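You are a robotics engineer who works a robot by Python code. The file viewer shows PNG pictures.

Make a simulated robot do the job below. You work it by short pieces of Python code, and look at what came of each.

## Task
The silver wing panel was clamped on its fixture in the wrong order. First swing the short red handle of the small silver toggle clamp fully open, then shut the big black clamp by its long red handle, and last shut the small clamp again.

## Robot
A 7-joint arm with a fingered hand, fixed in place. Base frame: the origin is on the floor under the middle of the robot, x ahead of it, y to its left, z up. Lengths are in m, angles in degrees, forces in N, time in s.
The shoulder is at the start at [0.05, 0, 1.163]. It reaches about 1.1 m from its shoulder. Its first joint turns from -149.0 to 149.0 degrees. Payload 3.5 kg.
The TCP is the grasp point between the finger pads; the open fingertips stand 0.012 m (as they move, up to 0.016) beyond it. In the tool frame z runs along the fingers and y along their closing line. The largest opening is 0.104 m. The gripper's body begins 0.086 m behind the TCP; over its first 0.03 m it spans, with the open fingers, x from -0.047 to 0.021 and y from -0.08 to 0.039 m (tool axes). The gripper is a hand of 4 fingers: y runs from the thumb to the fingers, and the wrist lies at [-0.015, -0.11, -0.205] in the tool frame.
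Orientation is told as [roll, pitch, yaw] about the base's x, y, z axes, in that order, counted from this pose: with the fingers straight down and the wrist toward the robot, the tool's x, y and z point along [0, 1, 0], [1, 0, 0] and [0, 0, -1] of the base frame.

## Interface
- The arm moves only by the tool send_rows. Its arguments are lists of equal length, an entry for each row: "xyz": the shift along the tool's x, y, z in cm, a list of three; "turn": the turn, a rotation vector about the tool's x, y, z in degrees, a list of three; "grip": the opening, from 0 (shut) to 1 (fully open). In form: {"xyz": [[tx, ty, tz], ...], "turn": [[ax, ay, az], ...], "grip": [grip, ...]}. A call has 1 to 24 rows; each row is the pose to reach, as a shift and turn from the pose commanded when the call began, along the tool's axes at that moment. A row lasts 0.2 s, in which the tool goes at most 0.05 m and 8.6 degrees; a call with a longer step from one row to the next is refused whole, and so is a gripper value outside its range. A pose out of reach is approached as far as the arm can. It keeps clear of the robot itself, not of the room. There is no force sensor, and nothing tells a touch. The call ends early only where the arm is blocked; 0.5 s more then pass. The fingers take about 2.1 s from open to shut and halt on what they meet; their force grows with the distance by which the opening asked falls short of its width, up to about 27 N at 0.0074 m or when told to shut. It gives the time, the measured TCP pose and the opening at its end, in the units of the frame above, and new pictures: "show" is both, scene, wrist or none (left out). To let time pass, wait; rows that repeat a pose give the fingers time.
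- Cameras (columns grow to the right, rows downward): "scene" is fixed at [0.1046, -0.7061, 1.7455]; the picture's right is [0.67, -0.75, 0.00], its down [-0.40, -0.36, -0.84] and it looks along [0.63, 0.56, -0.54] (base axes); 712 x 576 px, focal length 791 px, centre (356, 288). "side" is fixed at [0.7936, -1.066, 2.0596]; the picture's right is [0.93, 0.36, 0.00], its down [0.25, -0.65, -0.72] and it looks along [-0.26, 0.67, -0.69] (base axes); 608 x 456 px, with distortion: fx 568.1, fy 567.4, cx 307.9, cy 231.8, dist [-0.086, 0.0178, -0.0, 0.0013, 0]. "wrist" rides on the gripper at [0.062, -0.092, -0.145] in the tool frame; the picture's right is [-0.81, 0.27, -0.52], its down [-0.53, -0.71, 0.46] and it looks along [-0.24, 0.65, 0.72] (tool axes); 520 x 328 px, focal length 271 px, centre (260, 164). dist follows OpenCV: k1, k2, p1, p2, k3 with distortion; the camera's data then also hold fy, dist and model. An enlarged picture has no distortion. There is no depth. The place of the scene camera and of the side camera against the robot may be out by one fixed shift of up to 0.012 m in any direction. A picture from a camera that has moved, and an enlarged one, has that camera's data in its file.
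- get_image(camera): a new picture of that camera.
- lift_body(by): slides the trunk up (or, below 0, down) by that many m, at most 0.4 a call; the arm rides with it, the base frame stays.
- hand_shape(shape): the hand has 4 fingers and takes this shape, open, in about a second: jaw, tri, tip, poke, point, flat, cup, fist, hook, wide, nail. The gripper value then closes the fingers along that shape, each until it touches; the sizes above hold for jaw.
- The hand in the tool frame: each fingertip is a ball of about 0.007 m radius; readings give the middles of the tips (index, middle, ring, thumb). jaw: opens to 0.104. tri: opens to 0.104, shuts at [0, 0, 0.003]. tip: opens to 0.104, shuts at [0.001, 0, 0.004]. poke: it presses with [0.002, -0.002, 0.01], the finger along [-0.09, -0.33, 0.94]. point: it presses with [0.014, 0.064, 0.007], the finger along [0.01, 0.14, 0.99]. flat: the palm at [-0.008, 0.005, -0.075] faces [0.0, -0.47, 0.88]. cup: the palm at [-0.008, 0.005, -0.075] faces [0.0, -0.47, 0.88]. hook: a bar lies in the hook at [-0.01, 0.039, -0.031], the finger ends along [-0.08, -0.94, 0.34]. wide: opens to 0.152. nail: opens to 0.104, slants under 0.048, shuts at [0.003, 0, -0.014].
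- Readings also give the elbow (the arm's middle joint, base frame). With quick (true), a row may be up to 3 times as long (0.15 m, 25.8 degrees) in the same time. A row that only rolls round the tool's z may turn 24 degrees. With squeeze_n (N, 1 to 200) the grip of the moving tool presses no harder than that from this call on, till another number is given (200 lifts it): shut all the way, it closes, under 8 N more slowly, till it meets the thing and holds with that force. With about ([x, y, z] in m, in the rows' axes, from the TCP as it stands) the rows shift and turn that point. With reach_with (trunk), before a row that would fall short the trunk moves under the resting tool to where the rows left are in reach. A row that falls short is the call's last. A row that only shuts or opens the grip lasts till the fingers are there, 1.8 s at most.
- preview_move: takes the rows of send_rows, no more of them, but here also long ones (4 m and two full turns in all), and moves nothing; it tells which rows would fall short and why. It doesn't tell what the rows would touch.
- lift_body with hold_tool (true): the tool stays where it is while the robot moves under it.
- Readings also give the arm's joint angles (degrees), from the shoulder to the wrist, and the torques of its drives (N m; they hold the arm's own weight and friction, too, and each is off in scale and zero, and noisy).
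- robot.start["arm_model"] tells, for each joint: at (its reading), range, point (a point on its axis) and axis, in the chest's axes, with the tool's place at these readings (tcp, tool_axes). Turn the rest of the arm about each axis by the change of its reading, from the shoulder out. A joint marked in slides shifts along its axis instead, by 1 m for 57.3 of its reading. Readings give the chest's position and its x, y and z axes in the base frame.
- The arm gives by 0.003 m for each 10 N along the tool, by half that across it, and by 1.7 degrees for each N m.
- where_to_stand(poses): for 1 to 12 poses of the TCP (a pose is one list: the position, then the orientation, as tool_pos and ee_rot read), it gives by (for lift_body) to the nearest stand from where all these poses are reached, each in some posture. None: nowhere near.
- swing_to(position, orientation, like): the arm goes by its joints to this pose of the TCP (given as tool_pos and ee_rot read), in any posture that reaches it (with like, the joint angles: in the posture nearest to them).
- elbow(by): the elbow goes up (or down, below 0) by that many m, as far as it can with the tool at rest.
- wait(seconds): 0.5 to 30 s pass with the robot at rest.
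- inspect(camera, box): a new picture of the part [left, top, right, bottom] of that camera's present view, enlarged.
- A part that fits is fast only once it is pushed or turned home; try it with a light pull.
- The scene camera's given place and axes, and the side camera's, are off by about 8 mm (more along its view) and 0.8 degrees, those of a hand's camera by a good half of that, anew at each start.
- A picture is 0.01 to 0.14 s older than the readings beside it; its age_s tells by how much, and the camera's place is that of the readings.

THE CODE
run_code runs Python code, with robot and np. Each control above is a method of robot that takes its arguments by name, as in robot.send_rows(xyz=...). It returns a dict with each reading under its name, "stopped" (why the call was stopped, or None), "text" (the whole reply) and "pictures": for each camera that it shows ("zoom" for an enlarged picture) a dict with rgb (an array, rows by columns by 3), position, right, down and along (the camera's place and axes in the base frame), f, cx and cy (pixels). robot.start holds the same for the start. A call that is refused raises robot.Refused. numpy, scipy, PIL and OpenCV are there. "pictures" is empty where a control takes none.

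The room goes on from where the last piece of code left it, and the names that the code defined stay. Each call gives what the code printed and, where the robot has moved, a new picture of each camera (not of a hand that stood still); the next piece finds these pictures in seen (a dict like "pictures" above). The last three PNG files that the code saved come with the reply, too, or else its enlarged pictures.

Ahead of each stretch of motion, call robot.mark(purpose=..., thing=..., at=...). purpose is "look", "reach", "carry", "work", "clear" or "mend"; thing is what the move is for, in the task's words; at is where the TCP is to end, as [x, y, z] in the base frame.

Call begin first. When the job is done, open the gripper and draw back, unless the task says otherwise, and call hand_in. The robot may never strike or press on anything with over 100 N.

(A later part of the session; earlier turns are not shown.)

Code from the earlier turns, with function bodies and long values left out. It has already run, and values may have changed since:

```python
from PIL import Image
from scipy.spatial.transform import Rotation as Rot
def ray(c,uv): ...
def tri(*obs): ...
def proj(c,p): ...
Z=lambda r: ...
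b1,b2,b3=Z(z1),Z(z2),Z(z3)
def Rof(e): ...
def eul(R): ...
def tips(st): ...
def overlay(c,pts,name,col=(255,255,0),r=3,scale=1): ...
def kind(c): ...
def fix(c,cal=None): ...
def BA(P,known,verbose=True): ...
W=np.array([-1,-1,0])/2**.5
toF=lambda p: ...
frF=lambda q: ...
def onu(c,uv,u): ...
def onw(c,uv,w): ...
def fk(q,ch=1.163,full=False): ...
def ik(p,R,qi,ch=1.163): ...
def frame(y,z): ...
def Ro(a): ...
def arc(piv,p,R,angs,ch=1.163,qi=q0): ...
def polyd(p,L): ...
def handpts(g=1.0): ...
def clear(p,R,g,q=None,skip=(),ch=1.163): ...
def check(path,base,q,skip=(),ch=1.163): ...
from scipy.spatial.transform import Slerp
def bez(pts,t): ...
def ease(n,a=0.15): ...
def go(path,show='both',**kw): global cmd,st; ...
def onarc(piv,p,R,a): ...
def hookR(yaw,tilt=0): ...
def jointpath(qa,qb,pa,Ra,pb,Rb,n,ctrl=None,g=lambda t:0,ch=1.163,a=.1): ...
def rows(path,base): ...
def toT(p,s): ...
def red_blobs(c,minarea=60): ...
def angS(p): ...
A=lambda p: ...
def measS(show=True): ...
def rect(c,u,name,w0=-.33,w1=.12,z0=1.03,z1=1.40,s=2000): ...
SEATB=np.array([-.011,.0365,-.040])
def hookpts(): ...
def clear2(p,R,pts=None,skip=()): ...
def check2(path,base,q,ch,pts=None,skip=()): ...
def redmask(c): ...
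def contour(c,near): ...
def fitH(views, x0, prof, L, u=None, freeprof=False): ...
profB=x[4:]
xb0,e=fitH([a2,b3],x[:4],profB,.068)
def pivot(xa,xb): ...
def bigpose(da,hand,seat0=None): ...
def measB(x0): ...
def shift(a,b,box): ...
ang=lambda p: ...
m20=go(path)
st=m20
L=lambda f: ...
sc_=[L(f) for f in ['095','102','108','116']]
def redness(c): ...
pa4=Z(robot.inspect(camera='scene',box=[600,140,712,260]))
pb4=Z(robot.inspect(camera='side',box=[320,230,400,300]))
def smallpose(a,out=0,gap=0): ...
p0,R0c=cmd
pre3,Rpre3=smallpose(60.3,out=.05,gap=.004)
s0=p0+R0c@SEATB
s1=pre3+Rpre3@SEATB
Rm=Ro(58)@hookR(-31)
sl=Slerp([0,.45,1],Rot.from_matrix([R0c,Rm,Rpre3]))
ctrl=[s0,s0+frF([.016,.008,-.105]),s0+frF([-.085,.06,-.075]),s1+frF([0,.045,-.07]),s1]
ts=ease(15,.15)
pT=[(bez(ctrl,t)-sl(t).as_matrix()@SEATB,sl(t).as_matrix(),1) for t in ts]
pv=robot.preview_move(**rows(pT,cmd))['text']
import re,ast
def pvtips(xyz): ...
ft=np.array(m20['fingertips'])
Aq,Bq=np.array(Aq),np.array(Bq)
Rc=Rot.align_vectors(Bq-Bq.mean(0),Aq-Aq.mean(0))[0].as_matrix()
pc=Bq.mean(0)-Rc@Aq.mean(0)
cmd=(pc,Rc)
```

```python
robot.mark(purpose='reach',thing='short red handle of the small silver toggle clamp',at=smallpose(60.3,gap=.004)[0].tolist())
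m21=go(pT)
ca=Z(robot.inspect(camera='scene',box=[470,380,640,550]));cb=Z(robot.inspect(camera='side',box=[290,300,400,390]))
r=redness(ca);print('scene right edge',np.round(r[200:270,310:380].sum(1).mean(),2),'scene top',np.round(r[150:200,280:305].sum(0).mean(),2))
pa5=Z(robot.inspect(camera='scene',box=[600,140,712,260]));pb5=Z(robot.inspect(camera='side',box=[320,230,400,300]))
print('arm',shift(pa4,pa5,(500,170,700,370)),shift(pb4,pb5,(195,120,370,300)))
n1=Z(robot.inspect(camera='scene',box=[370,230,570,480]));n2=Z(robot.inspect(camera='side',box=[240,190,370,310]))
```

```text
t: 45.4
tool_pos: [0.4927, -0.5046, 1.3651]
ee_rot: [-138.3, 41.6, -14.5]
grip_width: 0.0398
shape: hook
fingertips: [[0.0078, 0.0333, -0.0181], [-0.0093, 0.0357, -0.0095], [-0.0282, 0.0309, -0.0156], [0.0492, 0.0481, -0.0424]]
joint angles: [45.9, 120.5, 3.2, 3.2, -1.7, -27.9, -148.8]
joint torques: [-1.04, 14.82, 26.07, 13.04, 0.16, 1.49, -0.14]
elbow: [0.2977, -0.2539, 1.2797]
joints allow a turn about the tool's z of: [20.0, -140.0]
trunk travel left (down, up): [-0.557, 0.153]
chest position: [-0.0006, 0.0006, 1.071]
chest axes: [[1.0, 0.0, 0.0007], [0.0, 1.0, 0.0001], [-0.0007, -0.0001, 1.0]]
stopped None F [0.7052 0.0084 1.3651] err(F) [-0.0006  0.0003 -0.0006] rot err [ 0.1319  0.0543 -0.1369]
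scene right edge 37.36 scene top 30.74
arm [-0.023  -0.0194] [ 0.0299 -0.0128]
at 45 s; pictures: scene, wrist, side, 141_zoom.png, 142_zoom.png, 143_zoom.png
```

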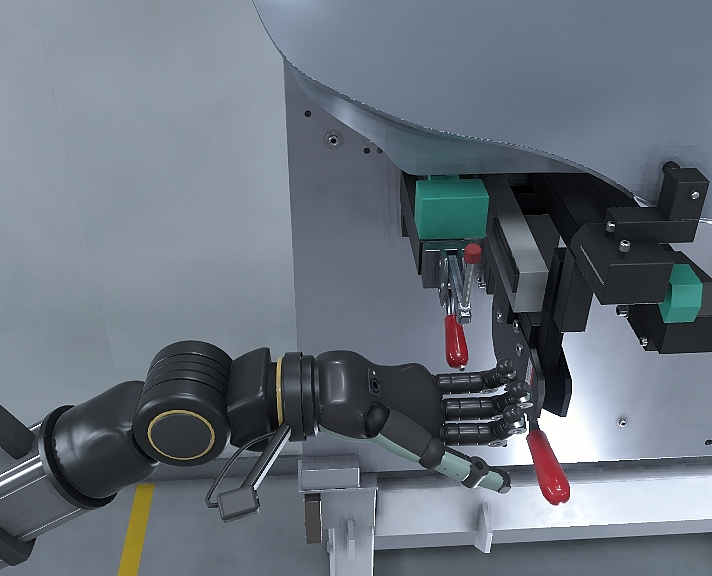

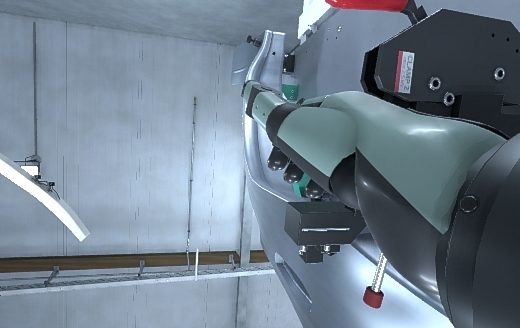

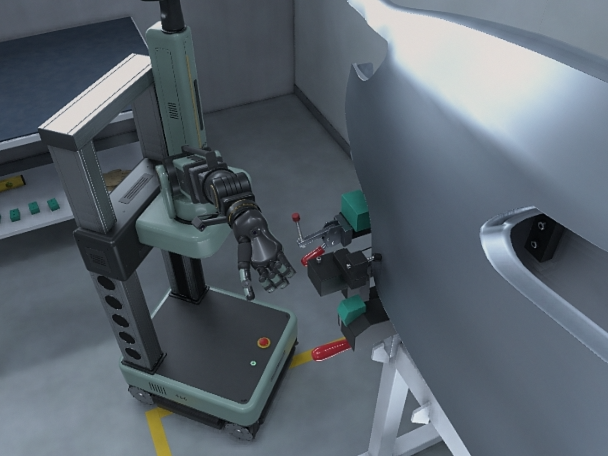

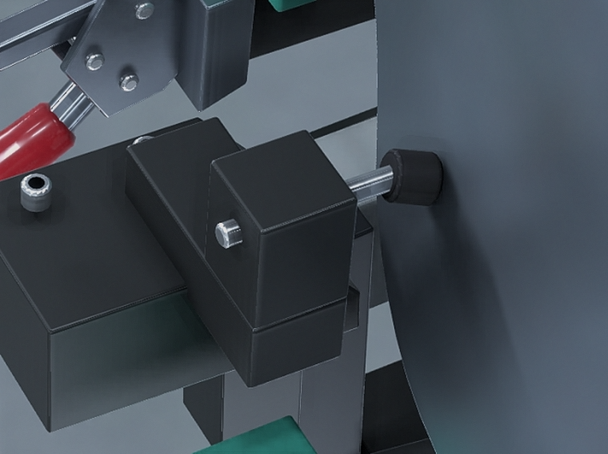

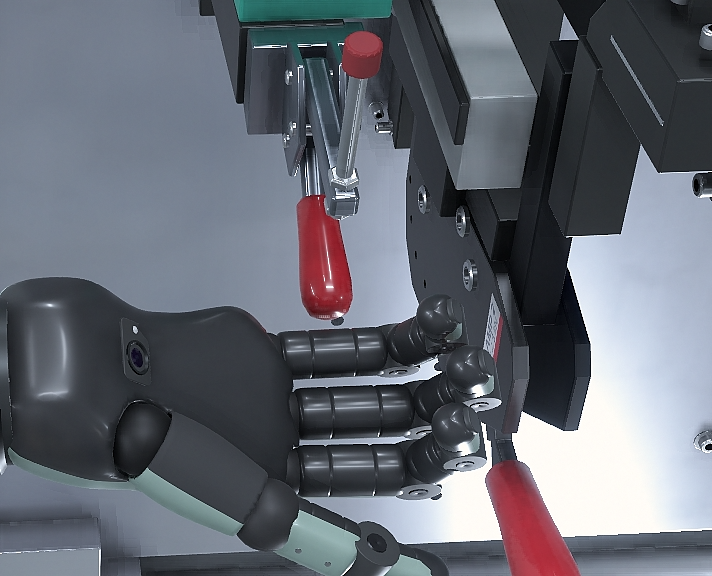

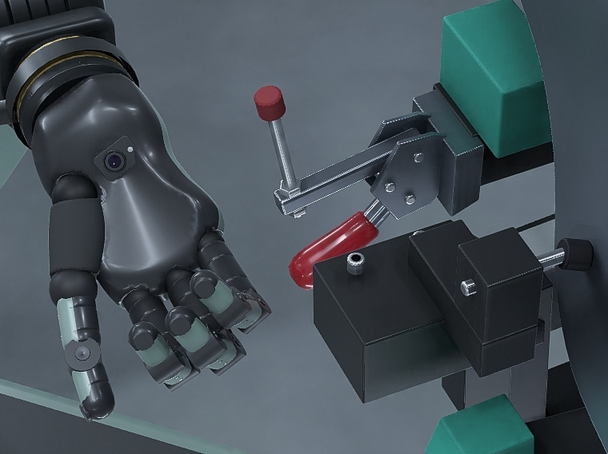

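```python
for n,c in zip(['m17','m18','m19','m20','m21'],sc_+[ca]):
    g=c['rgb'][...,1].astype(float);out=[]
    for y0,y1 in ((185,205),(205,225),(225,245),(245,265)):
        e=[]
        for y in range(y0,y1):
            row=g[y,300:385];i=np.argmax(row>140);e.append(300+i-1+(140-row[i-1])/(row[i]-row[i-1]))
        out.append(round(np.mean(e),2))
    e=[]
    for y in range(60,100):
        row=g[y,380:440];i=np.argmax(row>140);e.append(380+i-1+(140-row[i-1])/(row[i]-row[i-1]))
    print(n,out,'fixed plate edge',round(np.mean(e),2))
xb7,e=fitH([ca,cb],[.787,-.069,1.168,92],profB,.068);print(xb7,e,xb7[3]-xb0[3],pivot(xb0,xb7))
wz=Z(robot.inspect(camera='wrist',box=[320,0,520,126]));rect(wz,.787,'rb.png',w0=-.3,w1=0,z0=1.1,z1=1.32,s=2600)
```

```text
m17 [np.float64(323.84), np.float64(331.63), np.float64(339.4), np.float64(348.22)] fixed plate edge 404.67
m18 [np.float64(328.68), np.float64(337.27), np.float64(346.0), np.float64(356.21)] fixed plate edge 404.67
m19 [np.float64(328.98), np.float64(337.52), np.float64(346.5), np.float64(356.65)] fixed plate edge 404.67
m20 [np.float64(328.98), np.float64(337.52), np.float64(346.5), np.float64(356.65)] fixed plate edge 404.67
m21 [np.float64(329.0), np.float64(337.55), np.float64(346.52), np.float64(356.67)] fixed plate edge 404.68
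[ 0.787  -0.0695  1.1677 93.3886] 0.3903809436768008 70.69317039599197 [-0.1931  1.1937]
at 45 s; pictures: rb.png
```

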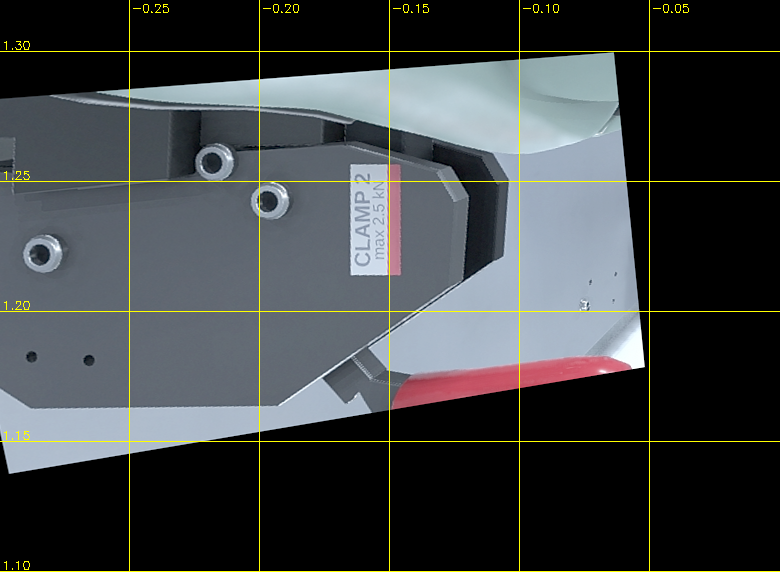

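```python
S21=dict(seen)
mod=[cmd[0]+cmd[1]@np.array(q) for q in [(-.0285,.031,-.079),(-.0285,.047,-.060),(-.0285,.059,-.046),(-.011,.047,-.060),(-.011,.062,-.043),(.0077,.047,-.060)]]
n3=Z(robot.inspect(camera='side',box=[255,225,335,300]))
overlay(fix(n1),mod,'o1.png');overlay(fix(n3),mod,'o2.png')
```

```text
at 45 s; pictures: o1.png, o2.png
```

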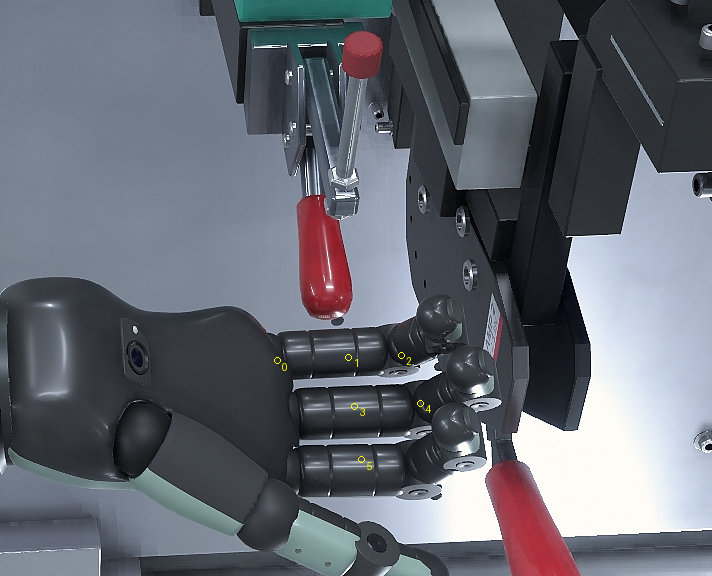

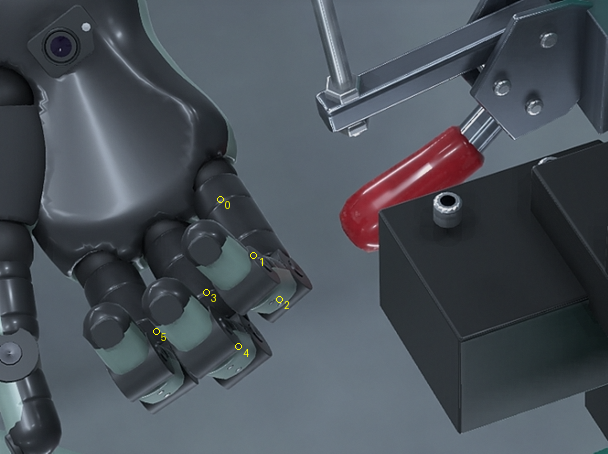

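```python
pIn=[(*smallpose(60.3,out=o,gap=.003),1) for o in (.038,.02,.006,0)]
m22=go(pIn,show='none')
robot.mark(purpose='work',thing='short red handle of the small silver toggle clamp: swing shut',at=smallpose(0)[0].tolist())
if m22['stopped'] is None and np.linalg.norm(np.array(m22['tool_pos'])-cmd[0])<0.004:
    m23=go([(*smallpose(a),1) for a in (59,54,47,39,31,23,16,11,8)])
def measS2(a0):
    c1=Z(robot.inspect(camera='scene',box=[370,150,570,400]));c2=Z(robot.inspect(camera='side',box=[275,180,395,300]))
    return c1,c2
c1,c2=measS2(8)
```

```text
t: 46.7
tool_pos: [0.5237, -0.4722, 1.3885]
ee_rot: [-138.4, 41.6, -14.6]
grip_width: 0.0398
shape: hook
fingertips: [[0.0078, 0.0333, -0.0181], [-0.0093, 0.0357, -0.0095], [-0.0282, 0.0309, -0.0156], [0.0492, 0.0481, -0.0424]]
joint angles: [40.1, 122.6, 3.6, 3.6, -13.0, -30.5, -139.3]
joint torques: [-0.63, 15.57, 28.31, 13.93, 0.21, 1.4, -0.33]
elbow: [0.3264, -0.2315, 1.3011]
joints allow a turn about the tool's z of: [30.0, -130.0]
trunk travel left (down, up): [-0.557, 0.153]
chest position: [-0.0005, 0.0006, 1.071]
chest axes: [[1.0, 0.0, 0.0006], [0.0, 1.0, 0.0001], [-0.0006, -0.0001, 1.0]]
stopped None F [ 0.7042 -0.0364  1.3885] err(F) [-0.0016 -0.0006 -0.0011] rot err [ 0.0675  0.0923 -0.1704]
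t: 49.1
tool_pos: [0.5312, -0.4675, 1.2899]
ee_rot: [-95.3, 6.1, 4.7]
grip_width: 0.0399
shape: hook
fingertips: [[0.0078, 0.0333, -0.0181], [-0.0111, 0.0366, -0.0089], [-0.0282, 0.0309, -0.0156], [0.0492, 0.0481, -0.0424]]
joint angles: [37.3, 116.9, 2.9, 2.9, -23.0, -28.2, -77.6]
joint torques: [-2.38, 15.15, 23.94, 11.71, 0.2, 1.66, -0.19]
elbow: [0.3341, -0.2161, 1.2522]
joints allow a turn about the tool's z of: [10.0, -140.0]
trunk travel left (down, up): [-0.557, 0.153]
chest position: [-0.0007, 0.0003, 1.071]
chest axes: [[1.0, 0.0, 0.0007], [0.0, 1.0, 0.0004], [-0.0007, -0.0004, 1.0]]
stopped None F [ 0.7062 -0.045   1.2899] err(F) [ 0.0004  0.0005 -0.0013] rot err [-0.0734  0.1177 -0.0092]
at 49 s; pictures: scene, wrist, side, 149_zoom.png, 150_zoom.png
```

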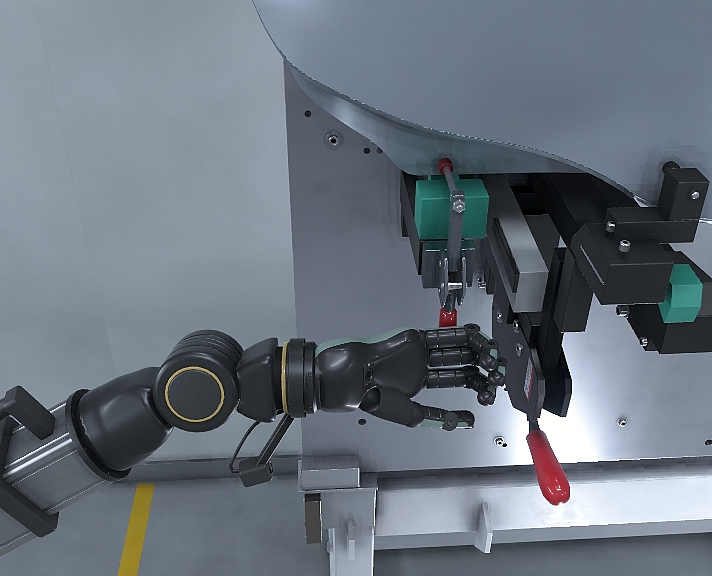

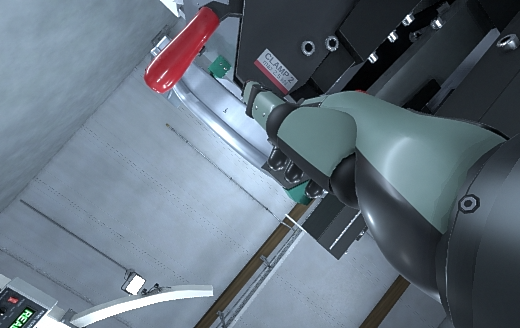

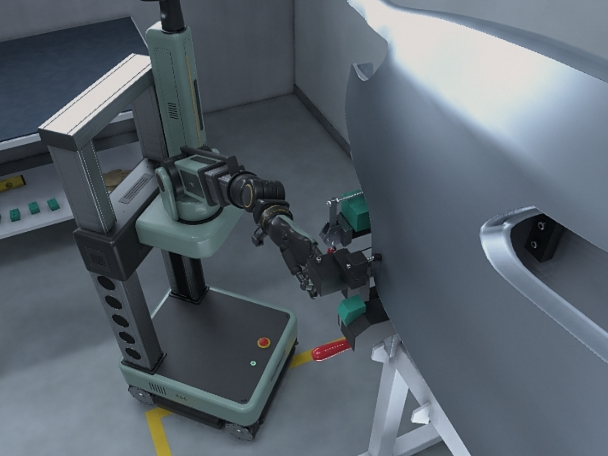

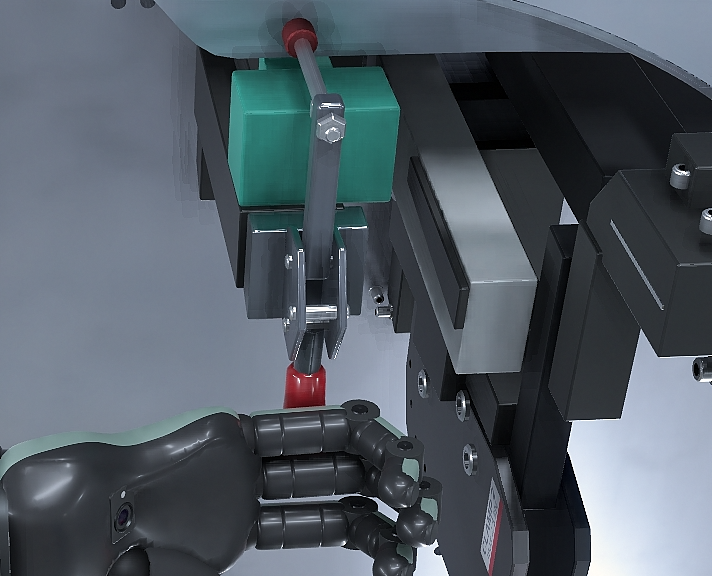

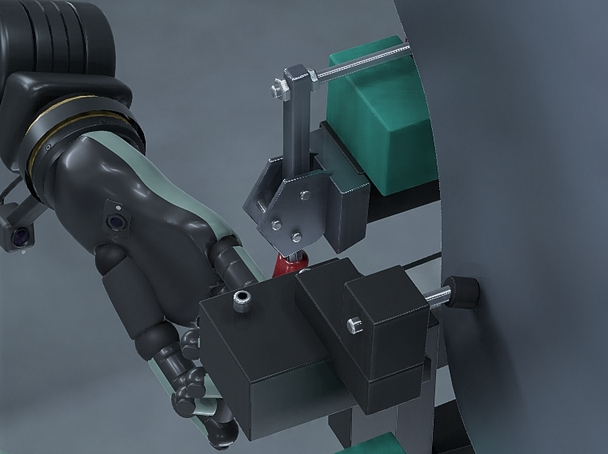

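```python
def cmpS(name='cmp.png'):
    ca=Z(robot.inspect(camera='scene',box=[400,240,510,360]));cb=Z(robot.inspect(camera='side',box=[300,185,380,275]))
    def m(a,b):
        ra=redness(a)>.6;rb=redness(b)>.6
        top=np.mean([np.argmax(ra[290:,x])+290 for x in range(305,340)]);left=np.mean([np.argmax(ra[y,240:])+240 for y in range(345,375)])
        sl_=np.mean([np.argmax(rb[y,220:])+220 for y in range(322,330)])
        return np.round([top,left,sl_],2)
    print('now',m(ca,cb),'shut',m(b1,b2))
    Image.fromarray(np.vstack([np.hstack([b1['rgb'][200:420,200:480],ca['rgb'][200:420,200:480]]),np.hstack([b2['rgb'][200:420,140:420],cb['rgb'][200:420,140:420]])])).save(name)
    return ca,cb
t0=cmpS('cmp0.png')
m24=go([(*smallpose(a),1) for a in (5,1.5,-1.5,-3.5)])
t1=cmpS('cmp1.png')
```

```text
now [346.11 281.9  241.38] shut [336.74 276.7  251.75]
t: 50.5
tool_pos: [0.5379, -0.4614, 1.2734]
ee_rot: [-87.4, -2.8, 5.2]
grip_width: 0.0397
shape: hook
fingertips: [[0.0078, 0.0333, -0.0181], [-0.0096, 0.0347, -0.0105], [-0.0282, 0.0309, -0.0156], [0.0492, 0.0481, -0.0424]]
joint angles: [36.5, 116.1, 2.8, 2.8, -23.9, -28.6, -64.9]
joint torques: [-7.95, 13.9, 25.84, 13.27, 0.93, 2.19, -0.08]
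elbow: [0.3373, -0.2116, 1.2475]
joints allow a turn about the tool's z of: [10.0, -140.0]
trunk travel left (down, up): [-0.557, 0.153]
chest position: [-0.0032, -0.0004, 1.071]
chest axes: [[1.0, -0.0003, 0.0017], [0.0002, 1.0, 0.001], [-0.0017, -0.001, 1.0]]
stopped None F [ 0.7066 -0.0541  1.2734] err(F) [ 0.0008  0.0046 -0.0003] rot err [ 0.3151 -0.1903  0.2693]
now [339.37 278.53 248.62] shut [336.74 276.7  251.75]
at 51 s; pictures: scene, wrist, side, cmp0.png, cmp1.png
```

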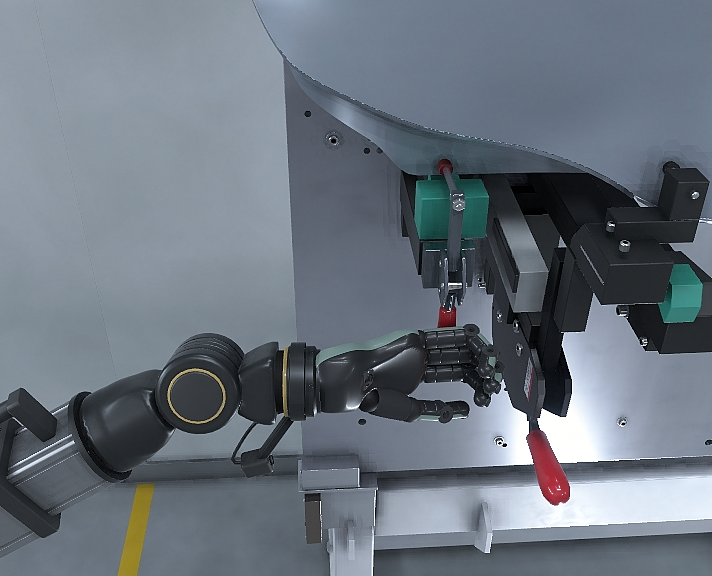

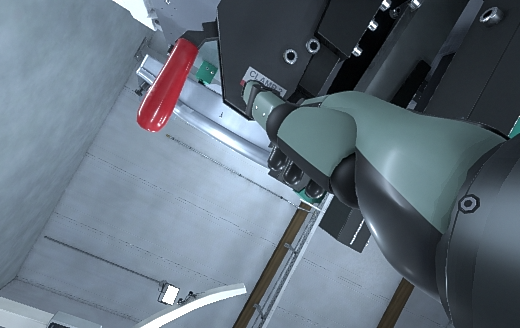

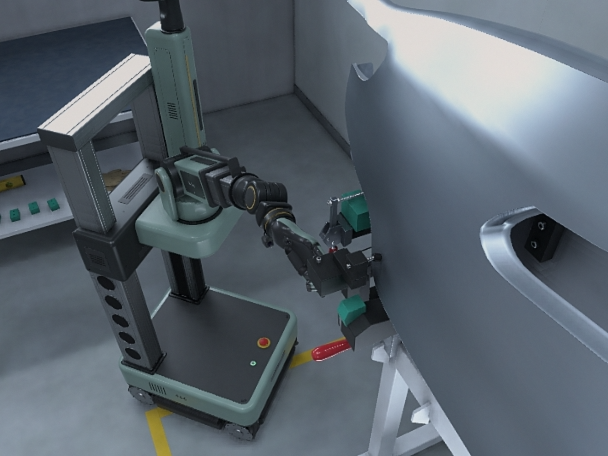

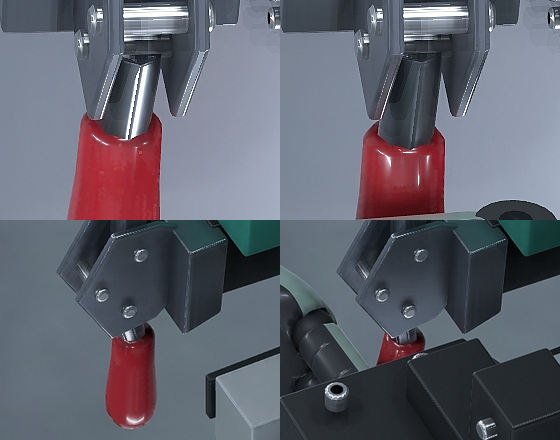

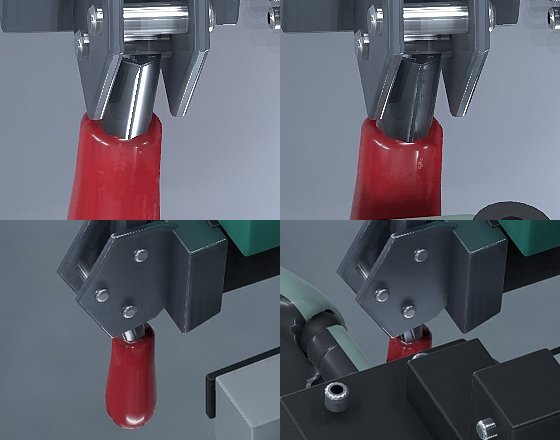

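```python
base_p,base_R=smallpose(-3.5)
def pressS(d): return (base_p-W*d,base_R,1)
m25=go([pressS(d) for d in (.003,.006,.008)])
t2=cmpS('cmp1.png')
```

```text
t: 51.8
tool_pos: [0.5399, -0.4589, 1.2716]
ee_rot: [-87.1, -3.0, 5.5]
grip_width: 0.0397
shape: hook
fingertips: [[0.0078, 0.0333, -0.0181], [-0.0112, 0.0349, -0.0106], [-0.0282, 0.0309, -0.0156], [0.0492, 0.0481, -0.0424]]
joint angles: [36.1, 116.0, 2.8, 2.8, -24.3, -28.6, -64.3]
joint torques: [-14.12, 13.86, 30.72, 17.03, 1.73, 3.46, -0.16]
elbow: [0.338, -0.2096, 1.2459]
joints allow a turn about the tool's z of: [10.0, -140.0]
trunk travel left (down, up): [-0.557, 0.153]
chest position: [-0.0022, -0.0015, 1.0715]
chest axes: [[1.0, -0.0004, 0.0027], [0.0003, 1.0, 0.0019], [-0.0027, -0.0019, 1.0]]
stopped None F [ 0.7063 -0.0573  1.2716] err(F) [ 0.0004  0.0094 -0.0021] rot err [ 0.66   -0.2934  0.5848]
now [336.2 276.9 252. ] shut [336.74 276.7  251.75]
at 52 s; pictures: scene, wrist, side, cmp1.png
```

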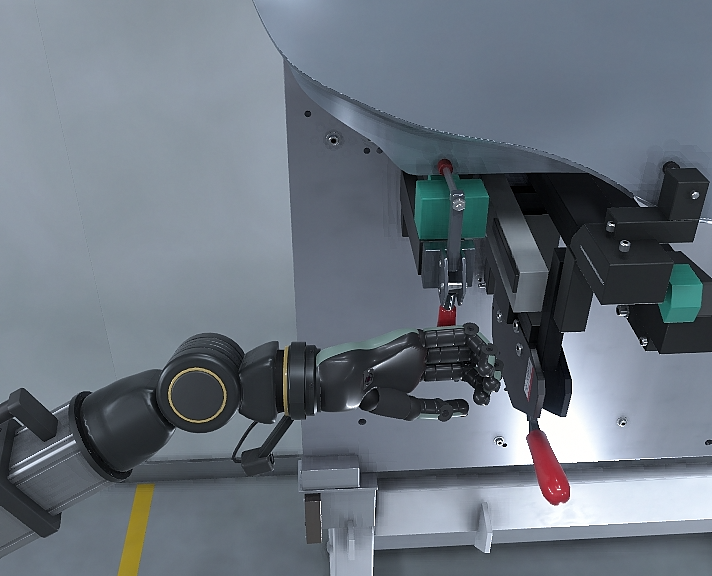

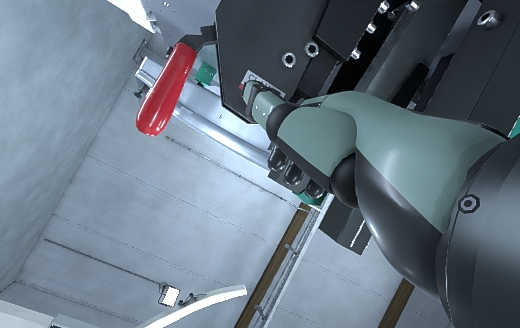

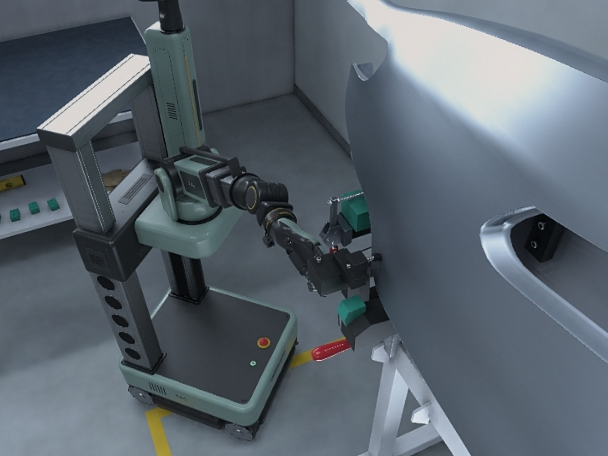

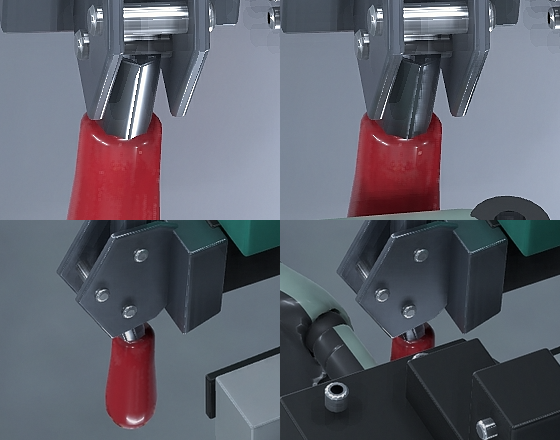

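```python
p0,R0c=cmd
pR=[(p0+frF([-.015*t*t,.15*t,.0]),R0c,1) for t in (.06,.17,.36,.58,.8,.94,1)]
check2(pR,cmd,st['joint angles'],1.072,skip=('sh','sarm','sspin'))
pv=robot.preview_move(**rows(pR,cmd))['text'];print(pv)
if pv.startswith('every row'):
    robot.mark(purpose='clear',thing='short red handle of the small silver toggle clamp',at=pR[-1][0].tolist())
    m26=go(pR,show='none')
    m27=robot.hand_shape(shape='jaw');print(m27['text'])
    t3=cmpS('cmp1.png')
    cz=Z(robot.inspect(camera='scene',box=[470,380,640,550]));g=cz['rgb'][...,1].astype(float);out=[]
    for y0,y1 in ((185,205),(205,225),(225,245),(245,265)):
        e=[]
        for y in range(y0,y1):
            row=g[y,300:385];i=np.argmax(row>140);e.append(300+i-1+(140-row[i-1])/(row[i]-row[i-1]))
        out.append(round(float(np.mean(e)),2))
    print('big handle edge',out)
    fz=Z(robot.inspect(camera='scene',box=[380,130,712,520]));Image.fromarray(fz['rgb']).save('fin.png')
```

```text
[ 0.706 -0.058  1.274] 0.009 0.0 [ 36. 116.   3.   3. -26. -29. -64.] 0.0 [(0.019, 'sbody', 42), (0.0257, 'sbr', 42)]
[ 0.705 -0.041  1.274] 0.017 0.0 [ 38. 116.   3.   3. -21. -28. -67.] 0.0 [(0.0203, 'sbody', 42), (0.0364, 'bbody', 19)]
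[ 0.704 -0.013  1.274] 0.029 0.0 [ 42. 116.   3.   3. -14. -27. -74.] 0.0 [(0.0358, 'sbody', 42), (0.0475, 'bhead', 19)]
[0.701 0.02  1.274] 0.033 0.0 [ 46. 117.   3.   3.  -4. -27. -83.] 0.0 [(0.0513, 'bhead', 19), (0.0637, 'sbody', 42)]
[0.696 0.053 1.274] 0.033 0.0 [ 50. 117.   2.   2.   6. -27. -91.] 0.0 [(0.0679, 'bhead', 19), (0.095, 'sbody', 42)]
[0.693 0.074 1.274] 0.021 0.0 [ 53. 117.   2.   2.  12. -27. -97.] 0.0 [(0.0823, 'bhead', 17), (0.1156, 'bh', 41)]
[0.691 0.083 1.274] 0.009 0.0 [ 55. 117.   2.   2.  14. -28. -99.] 0.0 [(0.0887, 'bhead', 17), (0.122, 'bh', 41)]
every row is in reach
fingertips at the last pose, as now bent (base frame): [[0.461, -0.527, 1.267], [0.463, -0.535, 1.286], [0.458, -0.53, 1.303], [0.475, -0.499, 1.228]]
t: 54.0
tool_pos: [0.4294, -0.5461, 1.2726]
ee_rot: [-87.8, -2.6, 5.0]
grip_width: 0.0397
shape: hook
fingertips: [[0.0078, 0.0333, -0.0181], [-0.0098, 0.0369, -0.0107], [-0.0282, 0.0309, -0.0156], [0.0492, 0.0481, -0.0424]]
joint angles: [54.5, 116.8, 2.5, 2.5, 14.0, -27.9, -99.2]
joint torques: [-0.33, 14.68, 23.17, 11.75, 0.31, 1.44, -0.09]
elbow: [0.25, -0.281, 1.2458]
joints allow a turn about the tool's z of: [30.0, -140.0]
trunk travel left (down, up): [-0.557, 0.153]
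chest position: [-0.0003, -0.0003, 1.0715]
chest axes: [[1.0, -0.0001, 0.0007], [0.0001, 1.0, 0.0002], [-0.0007, -0.0002, 1.0]]
stopped None F [0.6898 0.0825 1.2726] err(F) [-0.001  -0.0008 -0.0011] rot err [-0.0946 -0.0124  0.0503]
t: 54.9
tool_pos: [0.4296, -0.5461, 1.2726]
ee_rot: [-87.7, -2.5, 5.0]
grip_width: 0.096
shape: jaw
fingertips: [[0.0062, 0.0587, 0.0028], [-0.0113, 0.0583, 0.0031], [-0.0273, 0.0582, 0.0012], [0.0079, -0.0538, 0.0038]]
joint angles: [54.4, 116.8, 2.5, 2.5, 13.9, -27.9, -99.1]
joint torques: [-0.61, 15.53, 23.69, 11.55, 0.25, 1.35, -0.25]
elbow: [0.25, -0.281, 1.2458]
trunk travel left (down, up): [-0.557, 0.153]
chest position: [-0.0003, -0.0003, 1.0715]
chest axes: [[1.0, 0.0, 0.0007], [0.0, 1.0, 0.0002], [-0.0007, -0.0002, 1.0]]
now [336.77 276.8  251.75] shut [336.74 276.7  251.75]
big handle edge [329.0, 337.55, 346.52, 356.67]
at 55 s; pictures: scene, wrist, side, cmp1.png, fin.png
```

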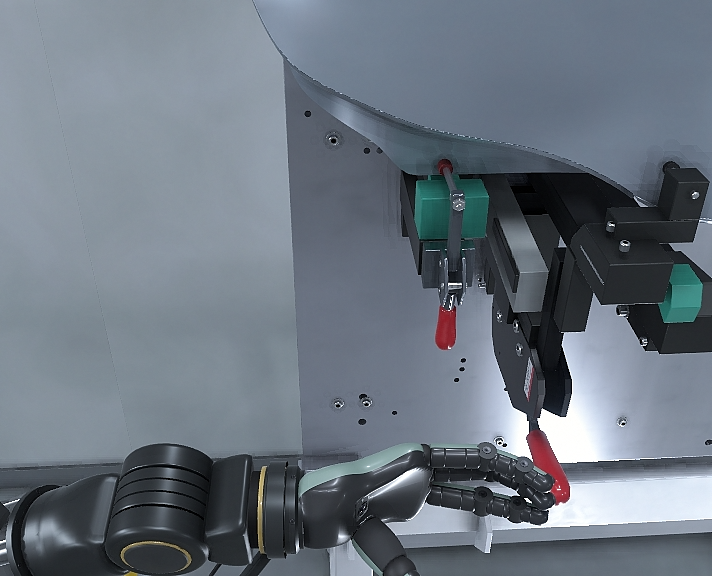

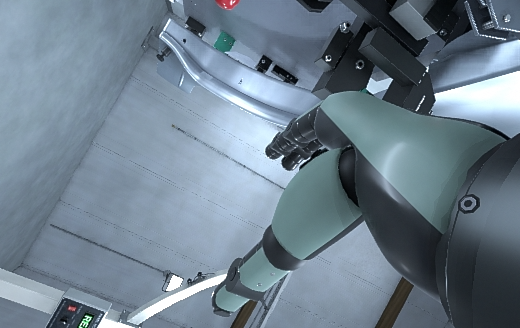

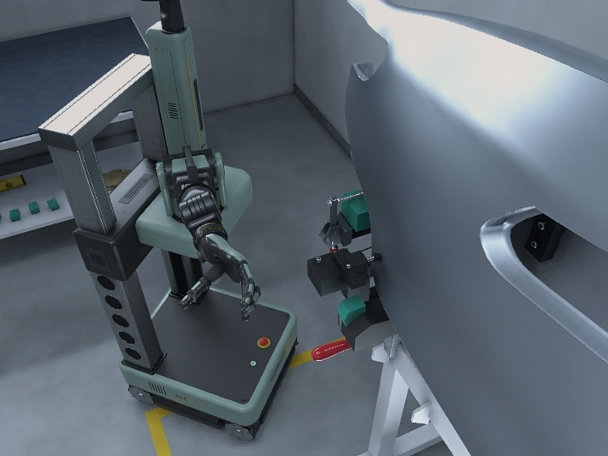

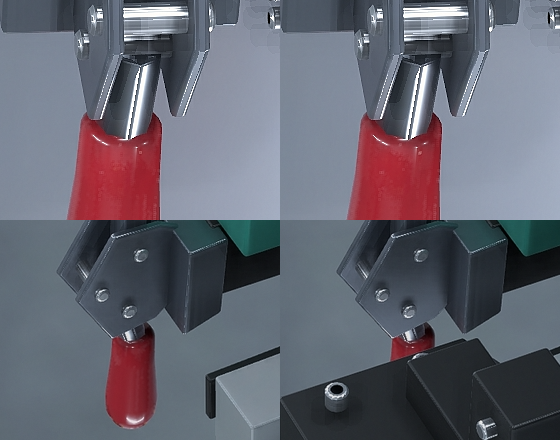

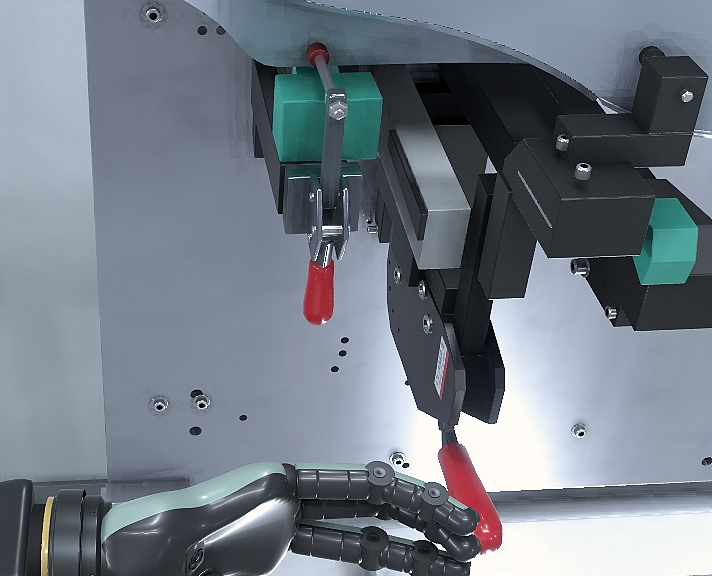

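Request:
hand_in()

```text
Handed in.
```

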